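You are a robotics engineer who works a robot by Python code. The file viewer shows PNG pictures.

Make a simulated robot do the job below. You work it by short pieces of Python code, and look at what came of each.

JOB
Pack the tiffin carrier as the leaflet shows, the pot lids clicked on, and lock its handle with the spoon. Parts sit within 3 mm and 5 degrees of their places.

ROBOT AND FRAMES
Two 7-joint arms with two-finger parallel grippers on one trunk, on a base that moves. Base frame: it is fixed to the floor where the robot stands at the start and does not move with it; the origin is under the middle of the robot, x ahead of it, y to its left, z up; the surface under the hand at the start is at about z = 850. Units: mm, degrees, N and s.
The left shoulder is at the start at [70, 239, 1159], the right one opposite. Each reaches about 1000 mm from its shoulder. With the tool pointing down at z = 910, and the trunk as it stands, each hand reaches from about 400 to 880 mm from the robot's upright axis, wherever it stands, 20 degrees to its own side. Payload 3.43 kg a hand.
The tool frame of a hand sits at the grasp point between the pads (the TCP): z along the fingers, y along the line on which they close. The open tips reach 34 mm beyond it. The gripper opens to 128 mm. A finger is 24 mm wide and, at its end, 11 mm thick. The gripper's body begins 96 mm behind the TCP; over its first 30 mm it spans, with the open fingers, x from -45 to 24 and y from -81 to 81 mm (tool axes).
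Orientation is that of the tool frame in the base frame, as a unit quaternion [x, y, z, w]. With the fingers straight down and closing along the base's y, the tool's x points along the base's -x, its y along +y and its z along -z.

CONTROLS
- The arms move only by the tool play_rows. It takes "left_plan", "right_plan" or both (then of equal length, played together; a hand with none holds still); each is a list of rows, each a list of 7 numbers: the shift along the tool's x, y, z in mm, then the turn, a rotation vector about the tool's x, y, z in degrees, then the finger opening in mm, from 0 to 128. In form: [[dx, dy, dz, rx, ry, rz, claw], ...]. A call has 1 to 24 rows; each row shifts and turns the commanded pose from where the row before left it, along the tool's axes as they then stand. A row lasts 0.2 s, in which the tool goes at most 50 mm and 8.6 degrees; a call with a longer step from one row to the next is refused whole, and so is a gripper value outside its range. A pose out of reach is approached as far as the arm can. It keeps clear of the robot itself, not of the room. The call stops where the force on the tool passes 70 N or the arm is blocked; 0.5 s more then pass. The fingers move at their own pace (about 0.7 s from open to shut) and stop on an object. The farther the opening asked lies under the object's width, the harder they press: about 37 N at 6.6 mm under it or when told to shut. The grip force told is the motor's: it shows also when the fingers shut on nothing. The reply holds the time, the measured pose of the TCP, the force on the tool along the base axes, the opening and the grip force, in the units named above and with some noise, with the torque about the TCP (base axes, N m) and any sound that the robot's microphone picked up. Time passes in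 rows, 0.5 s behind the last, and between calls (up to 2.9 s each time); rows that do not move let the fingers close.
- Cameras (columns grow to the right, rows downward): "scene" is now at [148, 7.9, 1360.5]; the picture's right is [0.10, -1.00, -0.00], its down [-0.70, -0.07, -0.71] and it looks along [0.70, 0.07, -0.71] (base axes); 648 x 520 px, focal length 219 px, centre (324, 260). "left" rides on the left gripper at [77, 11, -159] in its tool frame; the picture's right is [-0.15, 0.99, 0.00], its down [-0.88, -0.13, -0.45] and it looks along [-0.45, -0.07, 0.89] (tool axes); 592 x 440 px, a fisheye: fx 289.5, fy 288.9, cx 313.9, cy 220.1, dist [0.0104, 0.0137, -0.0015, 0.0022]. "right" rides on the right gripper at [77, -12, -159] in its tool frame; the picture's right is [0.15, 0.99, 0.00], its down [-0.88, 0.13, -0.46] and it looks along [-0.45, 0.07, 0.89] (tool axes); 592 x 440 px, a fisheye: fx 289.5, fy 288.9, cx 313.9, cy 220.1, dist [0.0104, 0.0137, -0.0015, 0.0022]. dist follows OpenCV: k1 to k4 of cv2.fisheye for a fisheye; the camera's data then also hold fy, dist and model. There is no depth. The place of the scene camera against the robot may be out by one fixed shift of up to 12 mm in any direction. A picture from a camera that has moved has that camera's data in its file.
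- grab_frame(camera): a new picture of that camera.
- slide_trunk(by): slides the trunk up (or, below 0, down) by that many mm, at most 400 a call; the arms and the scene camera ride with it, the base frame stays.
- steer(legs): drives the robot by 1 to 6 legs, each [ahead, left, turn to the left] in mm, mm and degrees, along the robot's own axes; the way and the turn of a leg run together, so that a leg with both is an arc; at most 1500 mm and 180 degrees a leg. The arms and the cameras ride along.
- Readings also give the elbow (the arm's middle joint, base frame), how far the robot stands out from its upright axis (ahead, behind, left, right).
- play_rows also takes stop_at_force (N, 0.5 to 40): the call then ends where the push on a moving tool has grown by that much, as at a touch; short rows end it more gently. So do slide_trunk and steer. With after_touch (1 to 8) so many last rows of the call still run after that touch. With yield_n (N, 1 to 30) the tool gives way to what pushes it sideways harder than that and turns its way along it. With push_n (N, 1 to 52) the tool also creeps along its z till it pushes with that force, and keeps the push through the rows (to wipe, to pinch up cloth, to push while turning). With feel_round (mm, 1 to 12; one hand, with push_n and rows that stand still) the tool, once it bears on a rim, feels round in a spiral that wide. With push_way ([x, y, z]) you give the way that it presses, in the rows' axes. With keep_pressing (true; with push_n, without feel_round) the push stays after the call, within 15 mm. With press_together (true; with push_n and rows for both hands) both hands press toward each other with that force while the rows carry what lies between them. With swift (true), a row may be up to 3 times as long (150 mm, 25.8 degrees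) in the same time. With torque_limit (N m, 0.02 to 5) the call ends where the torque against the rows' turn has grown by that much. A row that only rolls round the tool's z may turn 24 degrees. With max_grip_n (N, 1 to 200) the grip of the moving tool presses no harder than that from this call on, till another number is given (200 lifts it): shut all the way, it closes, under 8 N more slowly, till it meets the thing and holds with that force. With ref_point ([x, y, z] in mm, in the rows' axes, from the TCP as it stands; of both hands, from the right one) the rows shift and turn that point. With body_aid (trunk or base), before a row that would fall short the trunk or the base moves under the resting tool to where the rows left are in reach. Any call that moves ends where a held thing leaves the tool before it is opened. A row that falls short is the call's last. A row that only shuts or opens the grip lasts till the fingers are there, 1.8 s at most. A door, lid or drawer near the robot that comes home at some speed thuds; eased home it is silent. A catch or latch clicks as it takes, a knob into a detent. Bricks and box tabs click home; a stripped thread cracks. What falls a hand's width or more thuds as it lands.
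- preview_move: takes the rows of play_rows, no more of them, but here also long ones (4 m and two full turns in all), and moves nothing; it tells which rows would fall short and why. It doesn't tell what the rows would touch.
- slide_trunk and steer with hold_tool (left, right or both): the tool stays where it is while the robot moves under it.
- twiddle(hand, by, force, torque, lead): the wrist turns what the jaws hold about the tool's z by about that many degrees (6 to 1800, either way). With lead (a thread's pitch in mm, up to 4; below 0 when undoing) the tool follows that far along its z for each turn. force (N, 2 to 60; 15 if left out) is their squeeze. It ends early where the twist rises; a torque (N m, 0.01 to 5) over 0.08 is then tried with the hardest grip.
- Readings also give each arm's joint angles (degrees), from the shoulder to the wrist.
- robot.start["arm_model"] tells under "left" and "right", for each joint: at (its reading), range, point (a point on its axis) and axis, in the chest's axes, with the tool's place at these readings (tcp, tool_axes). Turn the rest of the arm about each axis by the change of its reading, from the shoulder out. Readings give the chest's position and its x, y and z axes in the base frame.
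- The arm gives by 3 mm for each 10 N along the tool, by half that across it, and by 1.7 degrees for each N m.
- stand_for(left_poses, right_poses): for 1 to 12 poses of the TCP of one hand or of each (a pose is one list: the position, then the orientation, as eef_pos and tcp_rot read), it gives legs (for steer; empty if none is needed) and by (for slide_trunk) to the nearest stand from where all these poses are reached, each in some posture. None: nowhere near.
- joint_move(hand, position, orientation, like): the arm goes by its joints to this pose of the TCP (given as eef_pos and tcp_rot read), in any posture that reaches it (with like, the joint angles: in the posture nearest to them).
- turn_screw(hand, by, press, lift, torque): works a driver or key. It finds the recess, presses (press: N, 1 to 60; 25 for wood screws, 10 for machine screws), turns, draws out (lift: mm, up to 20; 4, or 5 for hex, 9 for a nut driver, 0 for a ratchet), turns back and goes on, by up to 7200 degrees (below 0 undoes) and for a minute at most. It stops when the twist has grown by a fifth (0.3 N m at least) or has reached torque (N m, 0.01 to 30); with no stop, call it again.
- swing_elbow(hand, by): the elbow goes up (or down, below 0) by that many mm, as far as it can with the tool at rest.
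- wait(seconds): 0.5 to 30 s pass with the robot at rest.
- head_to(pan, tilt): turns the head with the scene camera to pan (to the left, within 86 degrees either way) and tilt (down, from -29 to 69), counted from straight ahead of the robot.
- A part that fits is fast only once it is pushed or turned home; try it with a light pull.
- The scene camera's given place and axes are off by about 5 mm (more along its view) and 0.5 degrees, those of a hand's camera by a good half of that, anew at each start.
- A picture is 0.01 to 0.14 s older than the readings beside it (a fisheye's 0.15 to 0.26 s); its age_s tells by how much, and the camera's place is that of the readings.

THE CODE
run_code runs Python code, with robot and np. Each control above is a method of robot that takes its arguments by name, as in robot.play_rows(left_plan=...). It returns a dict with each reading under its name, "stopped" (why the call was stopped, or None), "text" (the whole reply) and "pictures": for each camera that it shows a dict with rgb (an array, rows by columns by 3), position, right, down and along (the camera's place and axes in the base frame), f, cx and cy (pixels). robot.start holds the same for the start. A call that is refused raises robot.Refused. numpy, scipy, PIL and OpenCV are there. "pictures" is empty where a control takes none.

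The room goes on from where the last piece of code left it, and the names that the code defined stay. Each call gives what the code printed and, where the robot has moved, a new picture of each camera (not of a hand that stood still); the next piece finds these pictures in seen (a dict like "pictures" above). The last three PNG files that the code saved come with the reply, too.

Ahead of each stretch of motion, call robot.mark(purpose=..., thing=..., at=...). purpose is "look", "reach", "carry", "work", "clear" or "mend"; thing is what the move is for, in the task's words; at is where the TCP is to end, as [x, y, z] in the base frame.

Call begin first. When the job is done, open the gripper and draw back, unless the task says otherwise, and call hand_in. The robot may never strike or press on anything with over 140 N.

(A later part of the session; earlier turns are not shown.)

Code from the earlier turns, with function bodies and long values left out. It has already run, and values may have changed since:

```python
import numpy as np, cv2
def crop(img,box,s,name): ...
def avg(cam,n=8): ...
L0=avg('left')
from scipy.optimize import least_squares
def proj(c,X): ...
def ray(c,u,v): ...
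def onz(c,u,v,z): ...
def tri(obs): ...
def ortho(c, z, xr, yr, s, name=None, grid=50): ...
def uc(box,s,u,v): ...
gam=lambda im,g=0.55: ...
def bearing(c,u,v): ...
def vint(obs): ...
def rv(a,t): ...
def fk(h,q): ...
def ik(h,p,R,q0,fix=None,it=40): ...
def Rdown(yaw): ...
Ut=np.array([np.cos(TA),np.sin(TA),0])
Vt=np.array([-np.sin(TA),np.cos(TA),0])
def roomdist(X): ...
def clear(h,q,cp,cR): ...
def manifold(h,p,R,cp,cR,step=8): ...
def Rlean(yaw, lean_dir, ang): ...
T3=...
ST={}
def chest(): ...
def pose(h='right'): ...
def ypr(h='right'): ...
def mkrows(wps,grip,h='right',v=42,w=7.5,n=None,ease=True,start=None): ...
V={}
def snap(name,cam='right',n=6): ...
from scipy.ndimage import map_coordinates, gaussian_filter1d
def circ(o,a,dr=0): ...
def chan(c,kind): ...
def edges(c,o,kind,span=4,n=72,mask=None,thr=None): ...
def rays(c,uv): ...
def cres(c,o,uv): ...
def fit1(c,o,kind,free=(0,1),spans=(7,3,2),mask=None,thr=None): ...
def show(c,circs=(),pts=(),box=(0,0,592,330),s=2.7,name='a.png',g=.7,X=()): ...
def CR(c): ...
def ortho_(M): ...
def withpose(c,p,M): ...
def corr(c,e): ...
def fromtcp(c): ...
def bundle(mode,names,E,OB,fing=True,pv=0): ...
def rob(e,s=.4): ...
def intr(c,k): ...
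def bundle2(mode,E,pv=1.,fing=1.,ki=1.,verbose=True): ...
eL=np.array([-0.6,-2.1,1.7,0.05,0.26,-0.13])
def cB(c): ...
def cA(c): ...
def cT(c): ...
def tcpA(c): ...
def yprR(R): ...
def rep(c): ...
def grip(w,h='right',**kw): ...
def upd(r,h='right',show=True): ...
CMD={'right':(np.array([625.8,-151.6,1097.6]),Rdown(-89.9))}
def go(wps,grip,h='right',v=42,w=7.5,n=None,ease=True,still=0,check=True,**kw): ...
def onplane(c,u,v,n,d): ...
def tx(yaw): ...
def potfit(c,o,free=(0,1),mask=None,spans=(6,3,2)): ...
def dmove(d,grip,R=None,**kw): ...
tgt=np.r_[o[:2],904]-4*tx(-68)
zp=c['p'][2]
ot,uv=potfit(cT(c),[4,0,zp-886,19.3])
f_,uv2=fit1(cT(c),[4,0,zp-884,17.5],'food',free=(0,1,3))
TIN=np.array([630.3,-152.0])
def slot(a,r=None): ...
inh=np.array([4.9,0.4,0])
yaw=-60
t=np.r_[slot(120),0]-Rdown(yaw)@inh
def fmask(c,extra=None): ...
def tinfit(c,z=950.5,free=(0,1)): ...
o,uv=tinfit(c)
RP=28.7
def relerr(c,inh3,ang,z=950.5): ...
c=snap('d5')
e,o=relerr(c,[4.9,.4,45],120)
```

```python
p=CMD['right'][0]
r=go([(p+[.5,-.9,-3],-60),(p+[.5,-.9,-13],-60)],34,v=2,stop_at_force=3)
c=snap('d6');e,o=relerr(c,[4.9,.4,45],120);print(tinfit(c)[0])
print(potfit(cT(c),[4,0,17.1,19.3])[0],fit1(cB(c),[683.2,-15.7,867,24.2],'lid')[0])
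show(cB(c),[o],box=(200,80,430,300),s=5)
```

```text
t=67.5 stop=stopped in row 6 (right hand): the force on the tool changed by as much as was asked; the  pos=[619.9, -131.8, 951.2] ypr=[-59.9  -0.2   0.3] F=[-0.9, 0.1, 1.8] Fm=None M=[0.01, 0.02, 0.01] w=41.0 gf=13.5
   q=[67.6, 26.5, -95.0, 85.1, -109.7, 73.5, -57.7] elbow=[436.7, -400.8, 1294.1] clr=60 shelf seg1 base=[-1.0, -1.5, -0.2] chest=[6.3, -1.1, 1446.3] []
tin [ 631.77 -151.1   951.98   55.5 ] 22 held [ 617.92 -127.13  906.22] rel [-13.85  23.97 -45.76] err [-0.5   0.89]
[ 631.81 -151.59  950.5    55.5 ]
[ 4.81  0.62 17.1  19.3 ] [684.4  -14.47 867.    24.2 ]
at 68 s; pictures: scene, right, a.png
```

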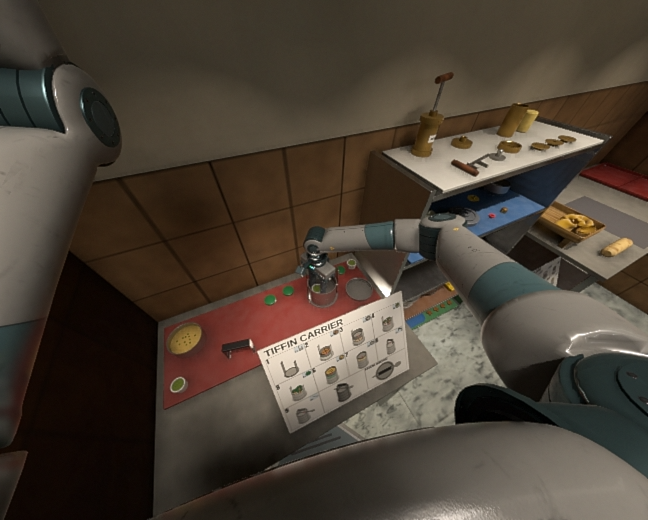

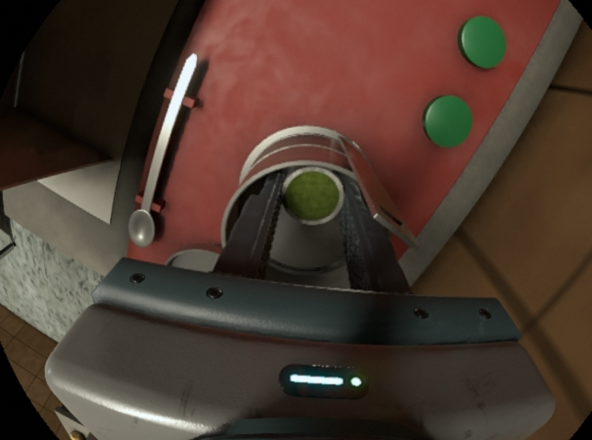

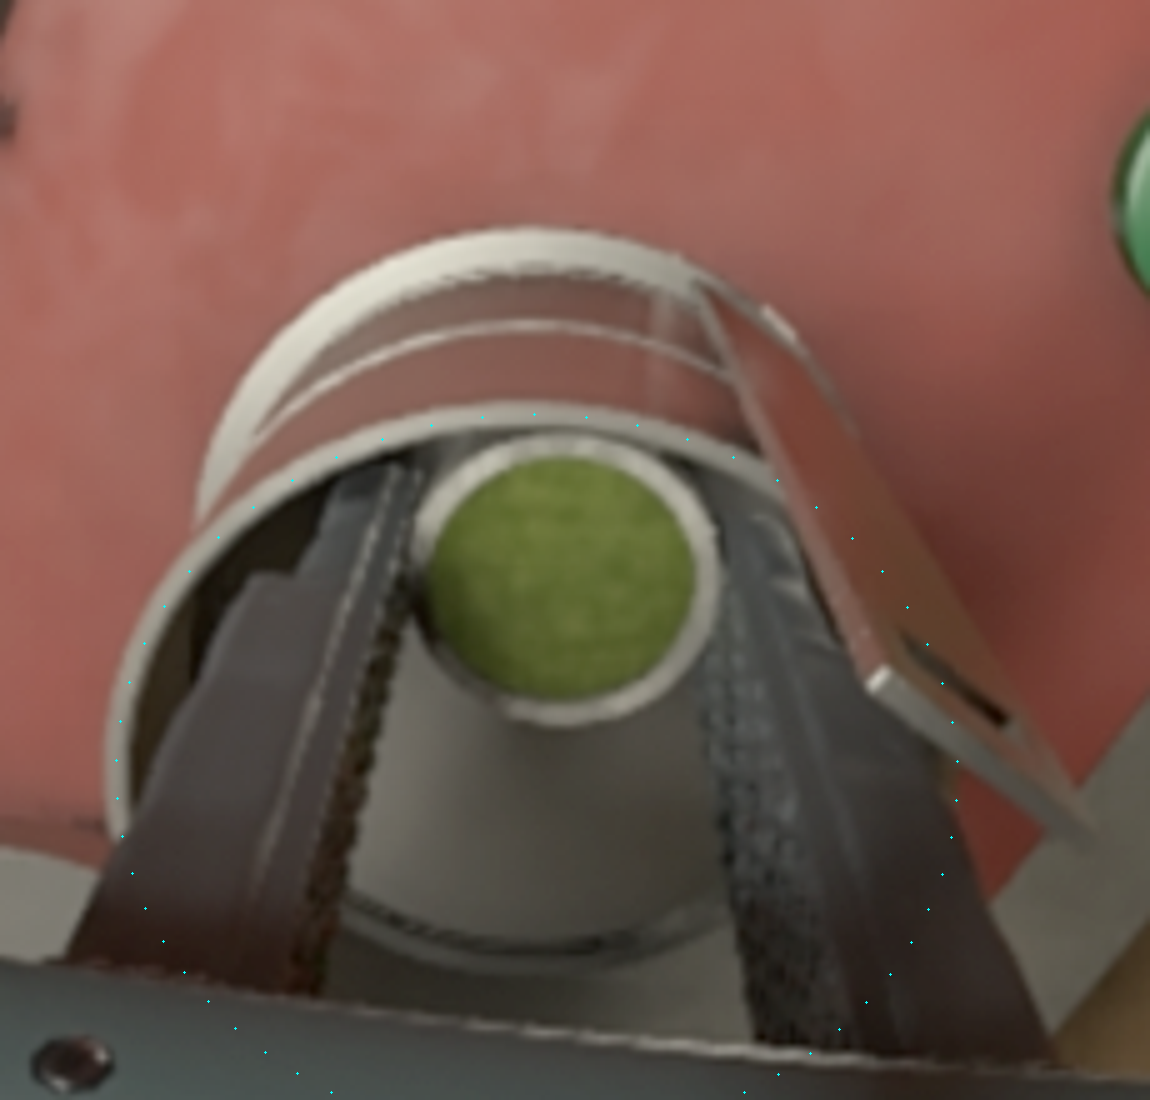

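```python
robot.mark(purpose="clear",thing="chutney pot",at=[619,-131,1070])
r=grip(47)
r=dmove([0,0,70],47,R=-60,v=22,still=1)
c=snap('d7');o,uv=tinfit(c,free=(0,1,2));print('tin',o,len(uv))
q,uv2=potfit(cB(c),[*slot(120),o[2]-17,19.3],mask=fmask(c));print(q,q[:2]-o[:2],len(uv2))
show(cB(c),[o,q],box=(200,80,430,300),s=5)
for hd in (16,18,20):
    cR=rv([0,0,1],np.radians(hd));cp=cR@[7,0,0]+[0,0,1448]
    for n in ('pot1','dal'):
        print(hd,n,[(int(a[0][1]),int(a[0][2]),int(a[0][3]),int(a[1]),a[2],int(a[3])) for a in manifold('right',T3[n],Rdown(0),cp,cR,12)])
```

```text
t=68.7 stop=None pos=[619.6, -131.3, 951.5] ypr=[-60.   0.  -0.] F=[0.0, -0.9, -0.3] Fm=[-0.06, -0.19, 0.2] M=[0.0, 0.0, 0.03] w=47.6 gf=0.0
   q=[67.7, 26.3, -95.1, 85.0, -109.6, 73.8, -57.6] elbow=[439.0, -402.2, 1291.8] clr=61 shelf seg1 base=[-1.0, -1.5, -0.2] chest=[6.2, -1.1, 1446.3] []
t=70.0 stop=None pos=[619.6, -131.2, 1019.0] ypr=[-60.   -0.1  -0.1] F=[0.2, -0.1, -0.5] Fm=None M=[0.0, 0.0, 0.02] w=47.6 gf=0.0
   q=[72.8, 28.4, -93.0, 91.3, -106.0, 79.3, -55.3] elbow=[442.9, -415.3, 1328.9] clr=49 shelf seg1 base=[-1.0, -1.5, -0.2] chest=[6.2, -1.2, 1446.3] []
tin [ 630.73 -151.72  948.85   55.5 ] 34
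[ 617.69 -127.8   931.85   19.3 ] [-13.04  23.92] 71
16 pot1 [(-21, -60, 54, -21, 'leaflet', 1), (-19, -72, 54, -6, 'leaflet', 1), (-18, -84, 54, 22, 'leaflet', 1), (-18, -96, 54, 33, 'Lwall', 2), (-19, -108, 54, 33, 'Lwall', 2), (-21, -120, 54, 33, 'Lwall', 2)]
16 dal []
18 pot1 [(-19, -60, 57, -26, 'leaflet', 1), (-16, -72, 57, -7, 'leaflet', 1), (-15, -84, 57, 25, 'leaflet', 1), (-15, -96, 57, 33, 'Lwall', 2), (-16, -108, 57, 33, 'Lwall', 2), (-19, -120, 57, 33, 'Lwall', 2)]
18 dal [(-21, -60, 29, 62, 'Lwall', 2), (-20, -72, 29, 62, 'Lwall', 2), (-19, -84, 29, 62, 'Lwall', 2), (-19, -96, 29, 62, 'Lwall', 2), (-20, -108, 29, 62, 'Lwall', 2), (-21, -120, 29, 62, 'Lwall', 2)]
20 pot1 [(-17, -60, 59, -31, 'leaflet', 1), (-14, -72, 59, -6, 'leaflet', 1), (-13, -84, 59, 29, 'leaflet', 1), (-13, -96, 59, 33, 'Lwall', 2), (-14, -108, 59, 33, 'Lwall', 2), (-17, -120, 59, 33, 'Lwall', 2), (-21, -132, 59, 33, 'Lwall', 2)]
20 dal [(-17, -60, 35, 60, 'leaflet', 1), (-16, -72, 35, 62, 'Lwall', 2), (-15, -84, 35, 62, 'Lwall', 2), (-15, -96, 35, 62, 'Lwall', 2), (-16, -108, 35, 62, 'Lwall', 2), (-17, -120, 35, 62, 'Lwall', 2), (-19, -132, 35, 62, 'Lwall', 2), (-22, -144, 35, 62, 'Lwall', 2)]
at 70 s; pictures: scene, right, a.png
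```

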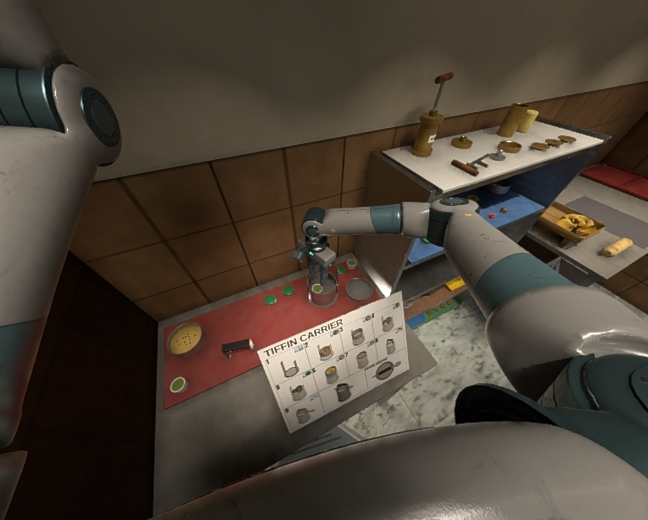

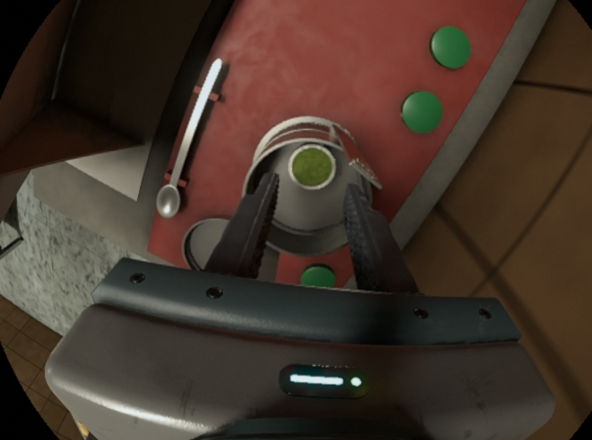

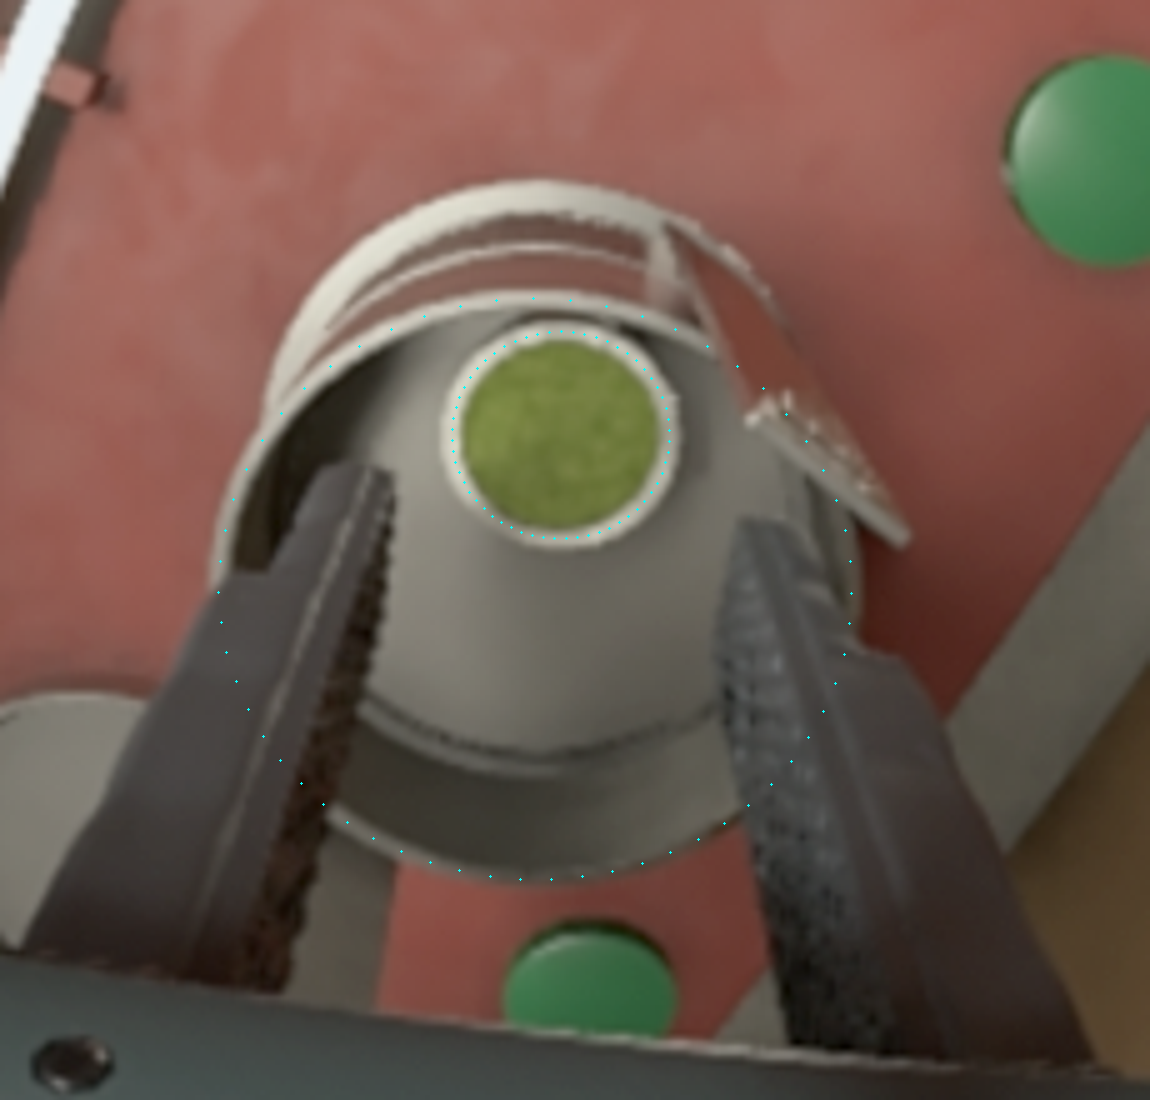

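```python
robot.mark(purpose="reach",thing="chutney pot",at=[422,365,904])
r=go([((618,-129,1068),-54),((570,-50,1080),-35)],62,v=40)
r=upd(robot.steer(legs=[[0,0,18]]));CMD['right']=None
c=snap('e1')
for n,k,oo in (('lid1','lid',[658.4,63,867,24.2]),('lid2','lid',[683.2,-15.7,867,24.2]),('dal','tin',[555.8,359.2,905.5,55.5]),('tin','tin',[*TIN,950.5,55.5])):
    q,uv=fit1(cB(c),oo,k,mask=fmask(c));print(n,q,len(uv))
show(cB(c),[[658.4,63,867,24.2],[555.8,359.2,905.5,55.5],[420,365,886,19.3]],g=.5)
```

```text
t=71.6 stop=None pos=[570.2, -50.6, 1081.3] ypr=[-34.9   0.1  -0.1] F=[-0.6, 0.0, 0.0] Fm=None M=[-0.01, 0.0, -0.02] w=61.6 gf=0.0
   q=[77.6, 22.2, -93.0, 100.1, -102.8, 84.7, -66.2] elbow=[469.7, -371.3, 1359.0] clr=61 shelf seg0 base=[-1.0, -1.5, -0.2] chest=[6.2, -0.9, 1446.3] []
t=73.2 stop=None pos=[559.6, 124.8, 1081.7] ypr=[-17.2   0.3  -0.2] F=[0.1, -0.6, -0.3] Fm=None M=[0.02, -0.02, -0.02] w=61.6 gf=0.1
   q=[77.6, 22.2, -92.9, 100.0, -102.7, 84.7, -66.3] elbow=[559.2, -211.2, 1359.5] clr=145 back seg2 base=[2.6, -3.5, 17.9] chest=[6.9, 0.7, 1447.8] []
lid1 [659.51  62.66 867.    24.2 ] 55
lid2 None 0
dal [557.   361.64 905.5   55.5 ] 45
tin [ 632.5  -151.63  950.5    55.5 ] 29
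at 73 s; pictures: scene, right, left, a.png
```

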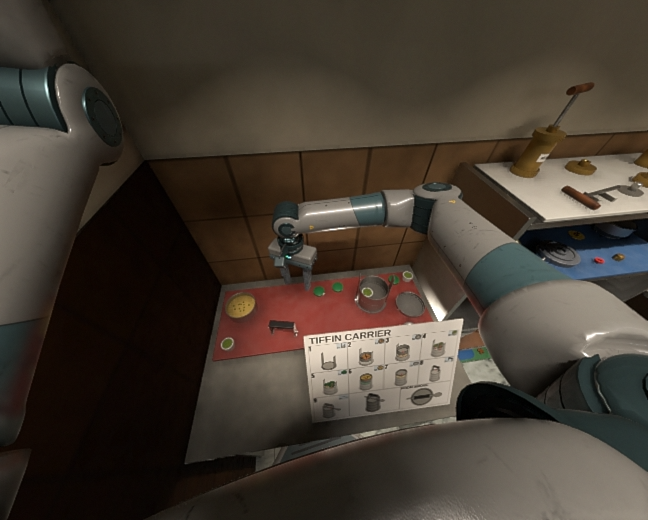

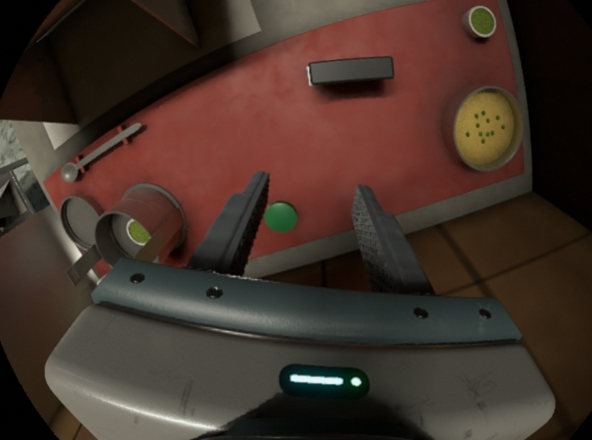

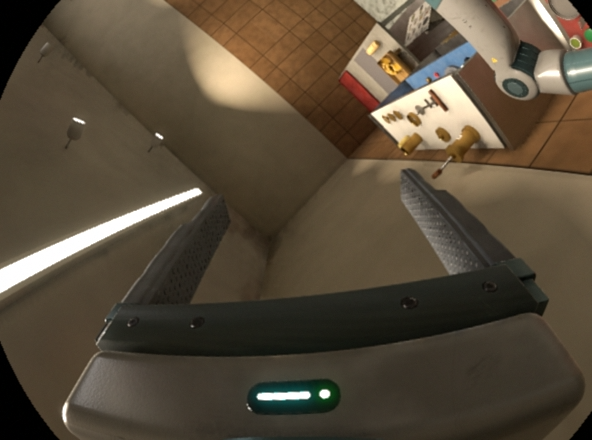

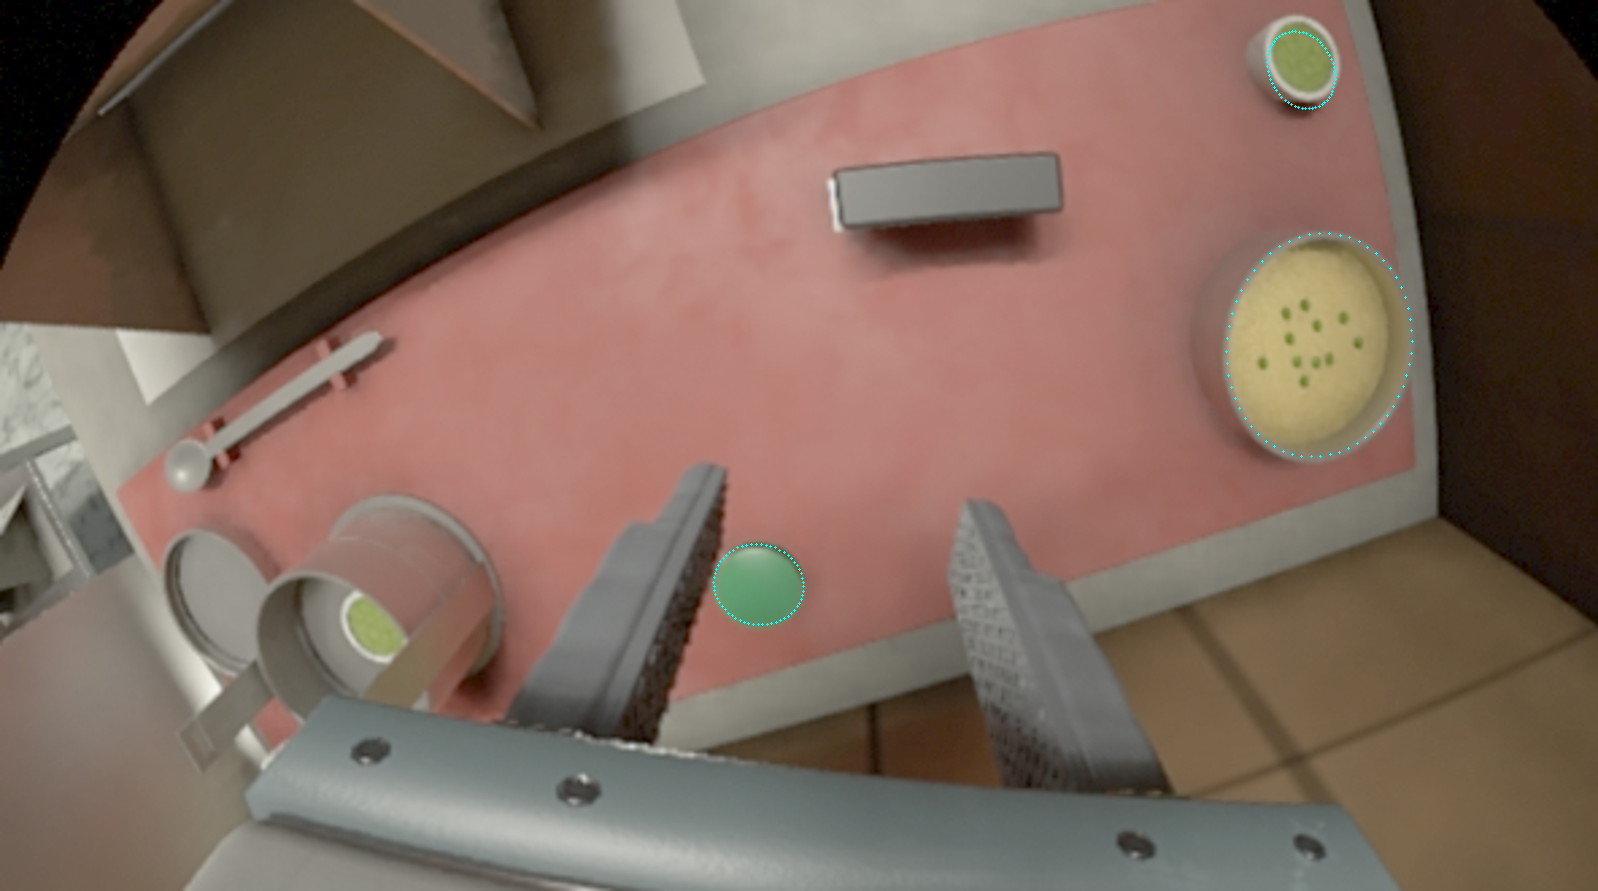

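```python
c=cB(V['e1']);S=lambda u,v,s=2.7:((u+.5)/s-.5,(v+.5)/s-.5)
o,uv=potfit(c,[415,365,886,19.3]);print(o,len(uv),o[:3]@Ut,o[:3]@Vt);P1=o
for u,v in[(1368,3),(1412,190),(1434,380),(1438,517),(1190,604),(870,705)]:
    x=onz(c,*S(u,v),850);print(x,x@Ut,x@Vt)
# tile crossings on the back wall
x,e=tri([(c,*S(1297,759)),(cB(V['a2']),*S(1388,497)),(cB(V['a1']),*S(1508,452))]);print(x,e)
x,e=tri([(cB(V['a2']),*S(1388,497)),(cB(V['a1']),*S(1508,452))]);print(x,e,x@Ut)
x,e=tri([(c,*S(1297,759)),(cB(V['a2']),*S(1570,42)),(cB(V['a4']),*S(1522,408))]);print(x,e,x@Ut)
x,e=tri([(c,*S(1594,624)),(corr(L0,eL),*S(1443,468,2.5))]);print(x,e,x@Ut,x@Vt)
for cc,u,v in ((c,*S(1594,624)),(c,*S(1500,560)),(corr(L0,eL),*S(1443,468,2.5))):
    print([ (onplane(cc,u,v,Ut,d)@Vt).round(1) for d in (762,766,770)])
```

```text
[413.5  366.63 886.    19.3 ] 72 472.3926119811099 286.787956144236
[371.52 437.39 850.  ] 443.74298183122727 363.90907770668736
[476.96 459.37 850.  ] 551.4131654356298 366.68085271465424
[590.37 480.73 850.  ] 666.8120044262612 367.4276285488811
[682.9  498.31 850.  ] 760.9904667164328 368.177562400328
[718.05 311.69 850.  ] 762.208481900518 178.28014306817883
[756.86 110.31 850.  ] 764.3900198182032 -26.796695545921867
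[ 629.8  110.6 1122.4] [array([-174.3,   62.1]), array([  2.3, -46.4]), array([ 77.4, -90.3])]
[769.4 115.9 984. ] [array([-0.7, -0.5]), array([0.4, 0.6])] 777.7243249180518
[724.  310.1 992.6] [array([-1.3, -0.5]), array([ 1.1, -0.6]), array([ 0.5, -0.5])] 767.7793343714642
[692.9 517.7 983.8] [array([ 0.5, -0.1]), array([-0.5,  0.1])] 774.2998495498852 385.4652292840759
[np.float64(369.4), np.float64(374.3), np.float64(379.2)]
[np.float64(367.6), np.float64(372.5), np.float64(377.4)]
[np.float64(367.3), np.float64(373.6), np.float64(379.9)]
at 73 s; pictures: none, as the robot has not moved
```

```python
yaw=10.5;t=np.r_[P1[:2],0]+4.5*tx(yaw)
r=go([(t+[25,-50,1010],5),(t+[0,-2,965],yaw),(t+[0,-1,935],yaw)],60,v=36,still=1)
c=snap('e2');o,uv=potfit(cB(c),P1);print(o,len(uv),potfit(cB(c),P1,free=(0,1,3))[0])
show(cB(c),[o],g=.5)
```

```text
t=76.9 stop=None pos=[407.5, 364.7, 935.1] ypr=[10.4 -0.1  0.1] F=[0.7, 0.0, 0.2] Fm=None M=[0.02, 0.0, -0.03] w=61.6 gf=0.1
   q=[65.2, -15.4, -103.1, 64.0, -109.9, 74.5, -88.0] elbow=[443.4, 40.1, 1271.6] clr=32 Lwall seg2 base=[2.6, -3.4, 17.8] chest=[5.7, 2.3, 1448.4] []
[413.04 367.26 886.    19.3 ] 70 [413.05 367.21 886.    19.53]
at 77 s; pictures: scene, right, left, a.png
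```

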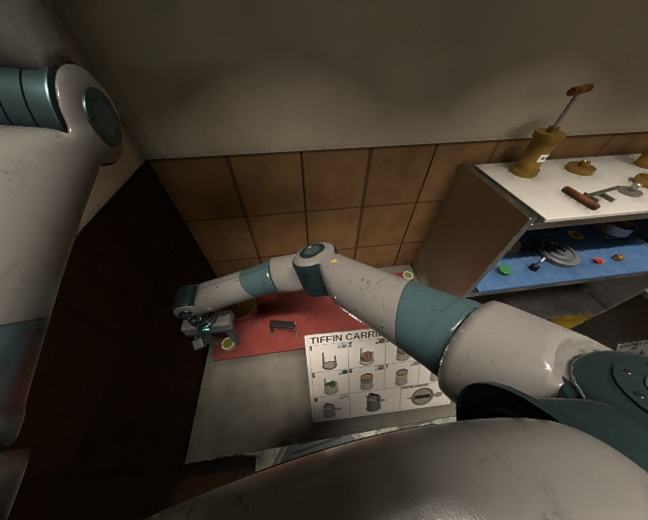

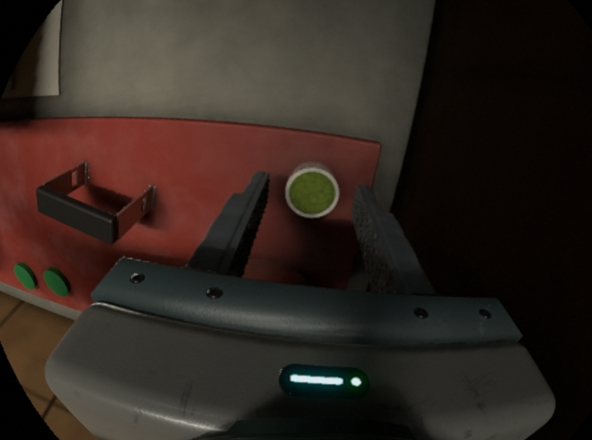

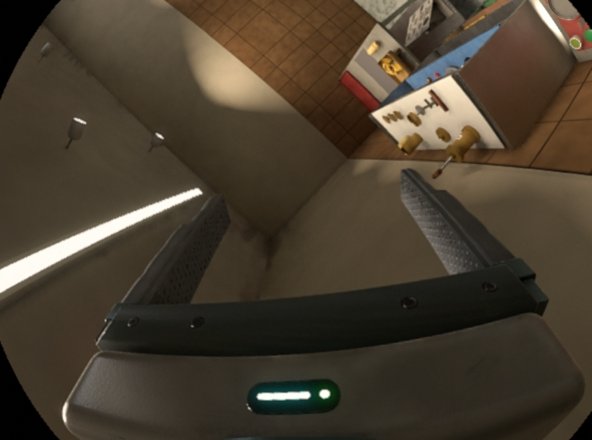

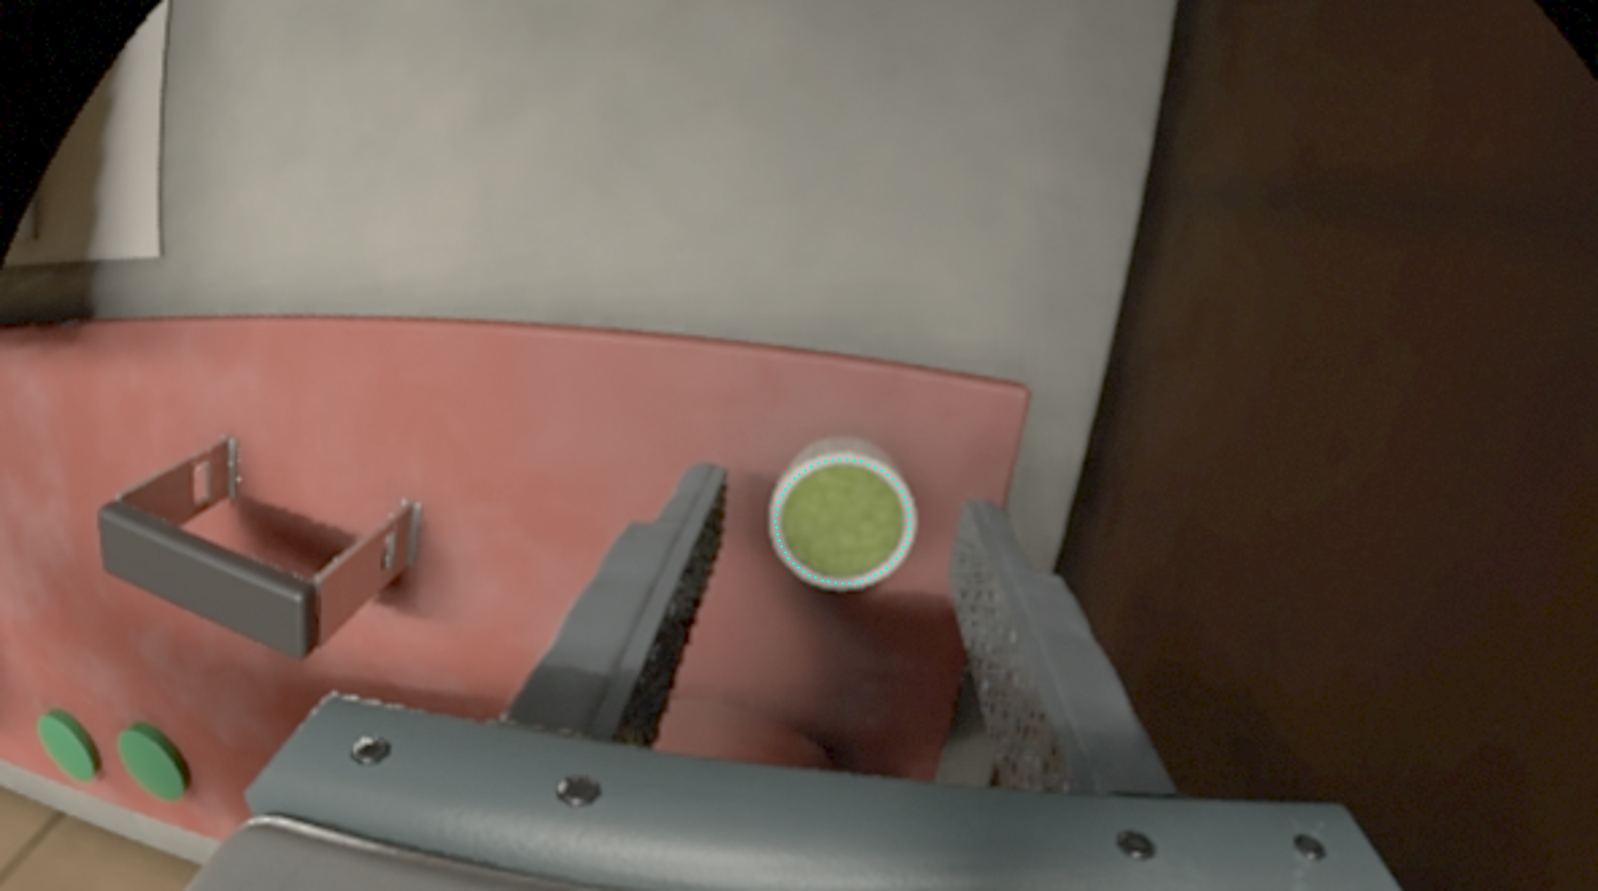

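```python
def gotom(tgt,yaw,grip_,k=.5,**kw): # aim at a target measured in the present picture
    return go([(np.array(tgt)+k*(CMD['right'][0]-pose()[0]),yaw)],grip_,**kw)
r=gotom(np.r_[o[:2],903.5]+4.5*tx(yaw),yaw,60,v=14)
r=grip(34,max_grip_n=15);assert 38<ST['right_grip_width']<44
c=snap('e3');zp=c['p'][2]
ot,uv=potfit(cT(c),[-4,0,zp-886,19.3]);print('pot in tool',ot,len(uv))
inh=np.array([ot[0],ot[1]-.3,zp-858]);yaw=0;ang=0
t=np.r_[slot(ang),0]-Rdown(yaw)@np.r_[inh[:2],0]
robot.mark(purpose="carry",thing="chutney pot",at=(t+[0,0,951]).round().tolist())
p=CMD['right'][0]
r=go([(p+[3,-8,60],11),((560,125,1085),18)],34,v=38)
r=upd(robot.steer(legs=[[0,0,-20.5]]));CMD['right']=None
r=go([(t+[-10,0,1080],yaw),(t+[0,0,1005],yaw)],34,v=34,still=1)
c=snap('e4');e,o=relerr(c,inh,ang);print(potfit(cT(c),ot)[0])
show(cB(c),[o],box=(200,60,430,300),s=4.5)
```

```text
t=78.0 stop=None pos=[409.3, 368.6, 901.1] ypr=[10.7  0.1 -0.2] F=[0.0, 1.1, 0.0] Fm=None M=[-0.03, 0.02, 0.0] w=61.6 gf=0.0
   q=[62.3, -17.0, -104.5, 58.1, -110.5, 71.9, -91.0] elbow=[426.4, 47.6, 1258.5] clr=29 Lwall seg2 base=[2.6, -3.4, 17.8] chest=[5.5, 2.4, 1448.4] []
t=79.6 stop=None pos=[409.8, 368.4, 901.3] ypr=[10.7  0.2 -0.2] F=[0.7, 0.2, 1.4] Fm=[-0.02, -0.34, 0.45] M=[-0.03, -0.02, 0.01] w=40.8 gf=14.3
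   q=[62.3, -17.2, -104.4, 57.7, -110.2, 72.1, -91.3] elbow=[426.1, 48.7, 1257.1] clr=28 Lwall seg2 base=[2.6, -3.5, 17.8] chest=[5.6, 2.1, 1448.4] []
pot in tool [-5.16  0.49 15.3  19.3 ] 42
t=83.6 stop=None pos=[557.9, 125.3, 1084.4] ypr=[18.2  0.  -0. ] F=[0.3, 0.7, 0.4] Fm=None M=[0.02, 0.03, -0.01] w=40.8 gf=14.2
   q=[80.5, 22.1, -96.4, 100.6, -100.9, 82.0, -100.7] elbow=[564.5, -210.2, 1376.9] clr=147 back seg2 base=[2.6, -3.5, 17.8] chest=[6.5, 1.4, 1448.0] []
t=85.3 stop=None pos=[567.4, -74.9, 1085.0] ypr=[-2.1  0.1 -0.2] F=[-0.3, 0.2, -0.2] Fm=None M=[0.01, 0.05, 0.04] w=40.8 gf=14.1
   q=[80.5, 22.1, -96.4, 100.6, -100.9, 82.0, -100.7] elbow=[454.5, -392.5, 1376.8] clr=67 shelf seg1 base=[1.5, 0.5, -2.7] chest=[7.7, 0.9, 1448.4] []
t=87.5 stop=None pos=[652.0, -152.2, 1005.1] ypr=[-0.  -0.6 -0.1] F=[0.1, 0.5, -0.4] Fm=None M=[0.01, 0.0, -0.02] w=40.8 gf=14.5
   q=[75.1, 24.0, -97.5, 81.1, -102.4, 74.4, -122.8] elbow=[441.4, -402.3, 1339.3] clr=47 shelf seg1 base=[1.5, 0.4, -2.7] chest=[6.7, -1.9, 1446.7] []
tin [ 630.67 -151.51  949.17   55.5 ] 48 held [ 657.59 -152.09  961.85] rel [26.92 -0.58 12.68] err [1.78 0.58]
[-5.22  0.26 15.3  19.3 ]
at 88 s; pictures: scene, right, left, a.png
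```

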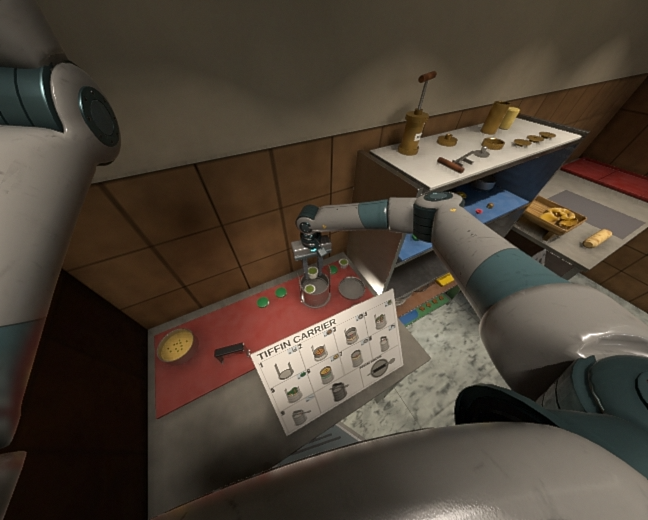

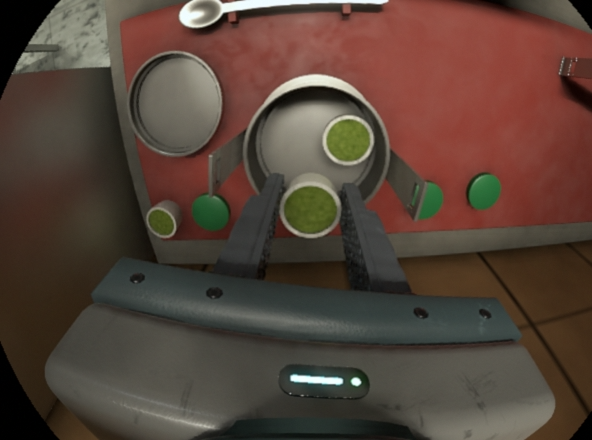

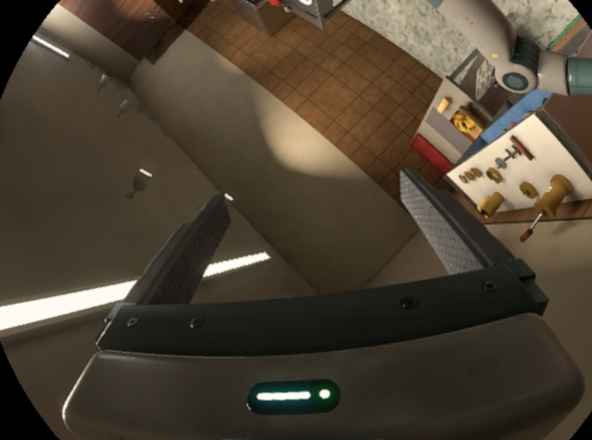

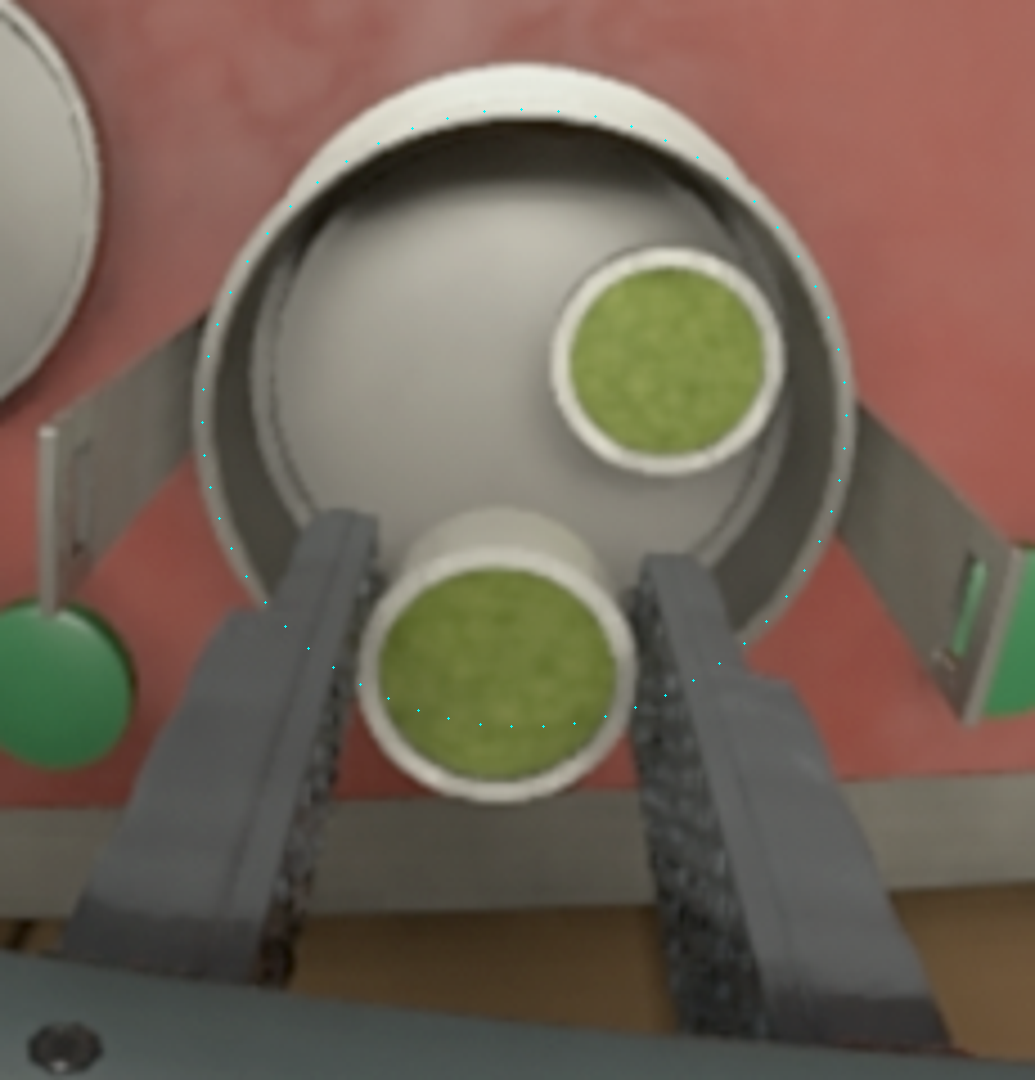

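```python
cc=cB(V['e4']);B=lambda u,v:uc((200,60),4.5,u,v)
U=np.array([onz(cc,*B(u,v),1017) for u,v in [(48,428),(50,614),(1019,549),(970,722)]]);print(U, U.mean(0), np.degrees(np.arctan2(*( (U[2:].mean(0)-U[:2].mean(0))[[0,1]]))))
q,_=potfit(cc,[*slot(120),o[2]-17,19.3],free=(0,1,3));print('potB',q,q[:2]-o[:2])
print('floor',fit1(cc,[*o[:2],o[2]-43,50],'dark',free=(0,1,3),spans=(3,2),thr=1.5,mask=fmask(V['e4']))[0])
print('pot3',potfit(cc,[748,-320,886,19.3])[0],'lid3',fit1(cc,[735,-264,866,24.2],'lid')[0],'cover',fit1(cc,[612,-305,872,55.5],'tin',free=(0,1,2))[0])
r=dmove([1.0,0.5,958-CMD['right'][0][2]],34,R=yaw,v=13,still=1)
c=snap('e5');e,o=relerr(c,inh,ang)
show(cB(c),[o],box=(190,60,440,300),s=4.5)
```

```text
[[ 618.31 -211.97 1017.  ]
 [ 642.9  -211.45 1017.  ]
 [ 616.03  -91.45 1017.  ]
 [ 640.82  -90.66 1017.  ]] [ 629.51 -151.38 1017.  ] -1.0338537863158412
potB [ 617.15 -127.09  932.17   19.46] [-13.52  24.43]
floor [ 629.81 -151.26  906.17   51.48]
pot3 [ 747.64 -321.3   886.     19.3 ] lid3 [ 736.2  -263.29  866.     24.2 ] cover [ 609.62 -306.46  875.74   55.5 ]
t=88.9 stop=None pos=[653.5, -152.1, 958.1] ypr=[-0.1 -0.1 -0. ] F=[-0.1, -0.3, -0.1] Fm=None M=[-0.02, -0.01, -0.01] w=40.8 gf=14.3
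   q=[71.4, 22.1, -98.5, 75.7, -103.9, 70.9, -125.3] elbow=[441.1, -390.4, 1314.0] clr=56 shelf seg1 base=[1.5, 0.4, -2.7] chest=[6.9, -1.9, 1446.7] []
tin [ 629.66 -150.9   944.68   55.5 ] 45 held [ 658.74 -151.92  914.81] rel [ 29.09  -1.02 -29.87] err [-0.39  1.02]
at 89 s; pictures: scene, right, a.png
```

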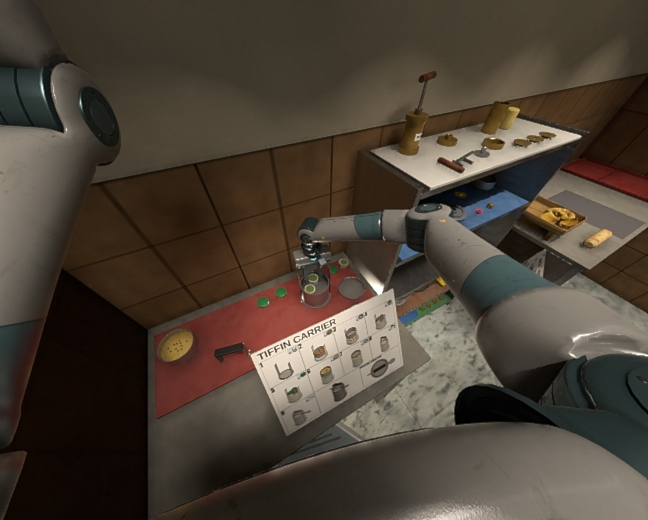

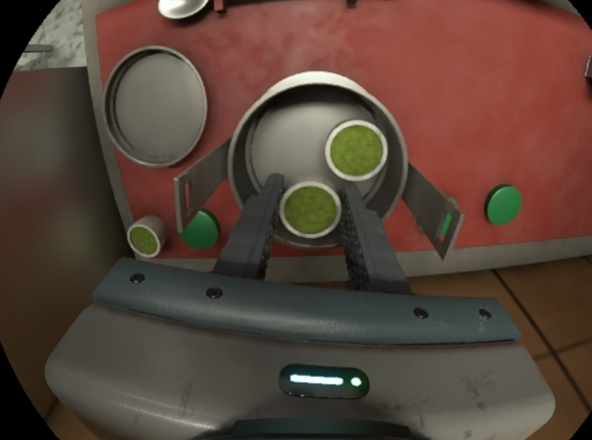

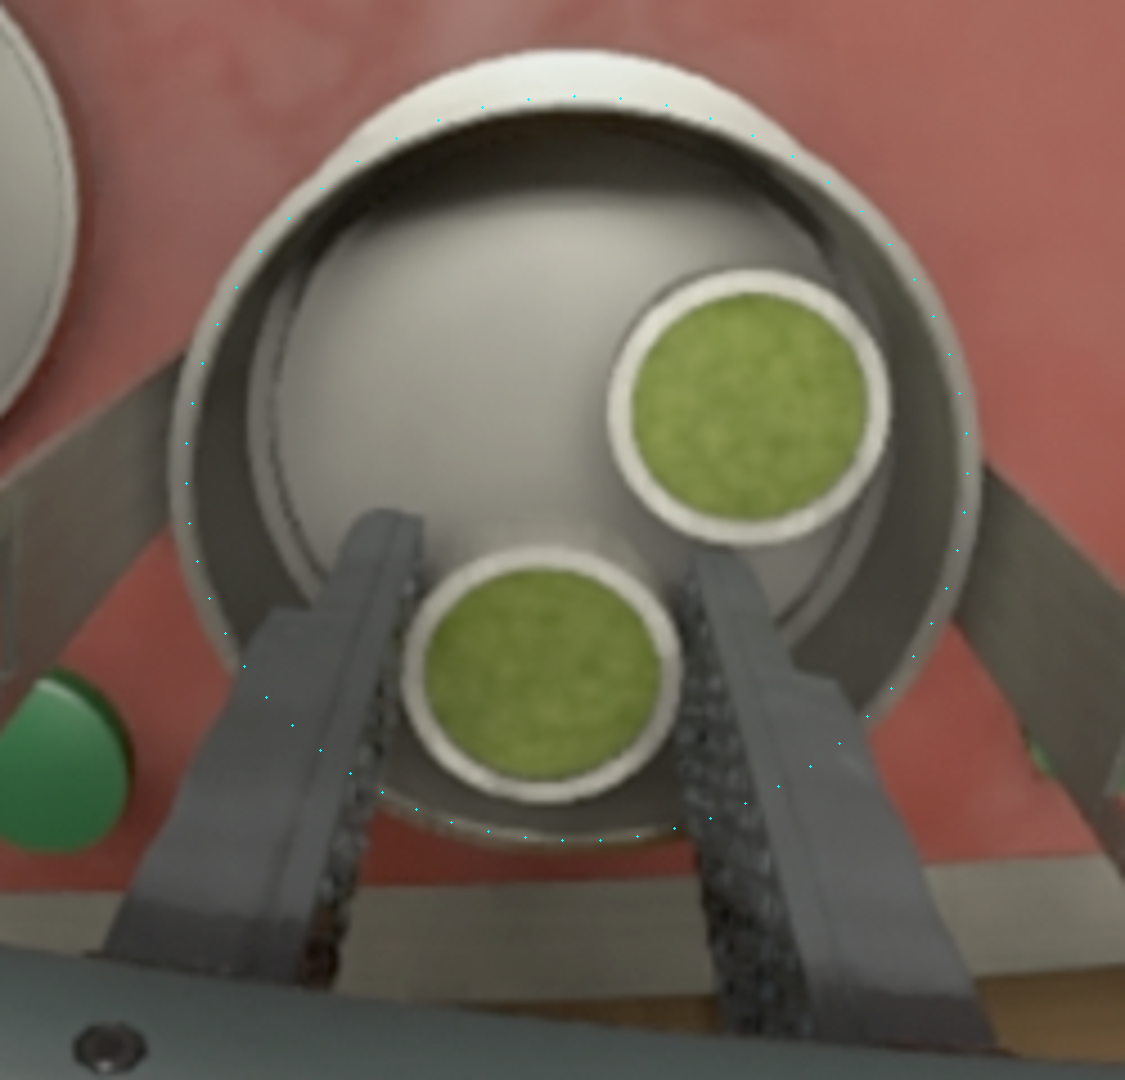

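```python
def bandfit(c,o,half=1.5,ch=1,free=(0,1),mask=None,spans=(3,1.5,1),n=120):
    o=np.array(o,float);free=list(free);I=np.sqrt(c['rgb'][...,ch].astype(float))*16
    for sp in spans:
        a=np.linspace(0,2*np.pi,n,endpoint=False);s=np.arange(-sp-half-1,sp+half+1.001,.05)
        U=np.array([proj(c,circ(o,a,d)) for d in s]);pr=map_coordinates(I,[U[...,1],U[...,0]],order=1,mode='nearest')
        g=gaussian_filter1d(pr,6,axis=0,order=1)*20;h=int(round(half/.05));gi,go_=g[:-2*h],-g[2*h:]
        sc=np.sqrt(np.maximum(gi,0)*np.maximum(go_,0))[20:-20];k=sc.argmax(0);uv=U[k+20+h,np.arange(n)]
        ok=(sc.max(0)>4)&(k>0)&(k<len(sc)-1)&(uv[:,0]>3)&(uv[:,0]<588)&(uv[:,1]>3)&(uv[:,1]<436)
        uv=uv[ok]
        if mask is not None: uv=uv[mask[uv[:,1].astype(int),uv[:,0].astype(int)]>0]
        if len(uv)<10: return o*np.nan,uv
        def f(x): q=o.copy();q[free]=x;return cres(c,q,uv)
        o[free]=least_squares(f,o[free],loss='cauchy',f_scale=.5).x
    return o,uv[np.abs(cres(c,o,uv))<1]
for v in ('d1','d4','d5','d6','d7','e4','e5'):
    c=V[v];o,uv=bandfit(cB(c),[*TIN,950,55.5],free=(0,1,2),mask=fmask(c))
    q,u2=bandfit(cB(c),[*slot(120),o[2]-17,19.3],1.6,2,free=(0,1,3),mask=fmask(c));print(v,o,len(uv),'potB',q[:2]-o[:2],q[3],len(u2))
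for v in ('d4','e4','e5'): print(v,bandfit(cT(V[v]),[5,0,17.1,19.3] if v[0]=='d' else [-5,0,15.3,19.3],1.6,2,free=(0,1,3))[0])
def tinfit(c,z=950,free=(0,1,2)): return bandfit(cB(c),[*TIN,z,55.5],free=free,mask=fmask(c))
def potfit(c,o,free=(0,1),mask=None):
    q,_=fit1(c,o,'pot',free=(0,1),mask=mask,spans=(6,3));return bandfit(c,q,1.6,2,free=free,mask=mask,spans=(1.5,1))
e,o=relerr(V['e5'],inh,1)
```

```text
d1 [ 629.75 -151.28  950.58   55.5 ] 89 potB [nan nan] nan 6
d4 [ 631.09 -150.54  949.18   55.5 ] 57 potB [nan nan] nan 7
d5 [ 631.26 -153.29  947.68   55.5 ] 45 potB [-12.46  22.78] 20.378667214150614 66
d6 [ 631.54 -151.79  950.23   55.5 ] 45 potB [-13.61  23.87] 19.39814982221497 67
d7 [ 630.72 -151.76  948.96   55.5 ] 54 potB [-13.16  23.95] 19.420383079850197 120
e4 [ 630.33 -151.55  948.88   55.5 ] 65 potB [-13.15  24.44] 19.4393544032824 120
e5 [ 629.21 -151.21  946.35   55.5 ] 72 potB [-12.8   24.49] 19.530166466505303 120
d4 [ 4.71  0.15 17.1  19.21]
e4 [-4.91  0.11 15.3  19.32]
e5 [-4.9   0.13 15.3  19.34]
tin [ 629.22 -151.21  946.37   55.5 ] 71 held [ 658.74 -151.92  914.81] rel [ 29.52  -0.71 -31.56] err [-0.82  1.21]
at 89 s; pictures: none, as the robot has not moved
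```

```python
p=CMD['right'][0]
r=go([(p+[-.6,1.1,-4],0),(p+[-.6,1.1,-15],0)],34,v=2,stop_at_force=3)
c=snap('e6');inh=np.array([-4.9,.1,43.3]);e,o=relerr(c,inh,1)
show(cB(c),[o],box=(190,60,440,300),s=4.5)
```

```text
t=90.8 stop=stopped in row 7 (right hand): the force on the tool changed by as much as was asked; the  pos=[653.5, -150.9, 949.4] ypr=[ 0.  -0.1 -0. ] F=[0.3, 0.7, 0.7] Fm=None M=[0.0, 0.0, -0.03] w=40.8 gf=14.2
   q=[70.8, 21.6, -98.6, 74.7, -104.1, 70.4, -125.6] elbow=[438.7, -387.0, 1309.7] clr=58 shelf seg1 base=[1.5, 0.4, -2.7] chest=[6.9, -1.8, 1446.6] []
tin [ 629.86 -152.13  949.35   55.5 ] 64 held [ 658.49 -150.8   906.11] rel [ 28.62   1.33 -43.24] err [ 0.07 -0.83]
at 91 s; pictures: scene, right, a.png
```

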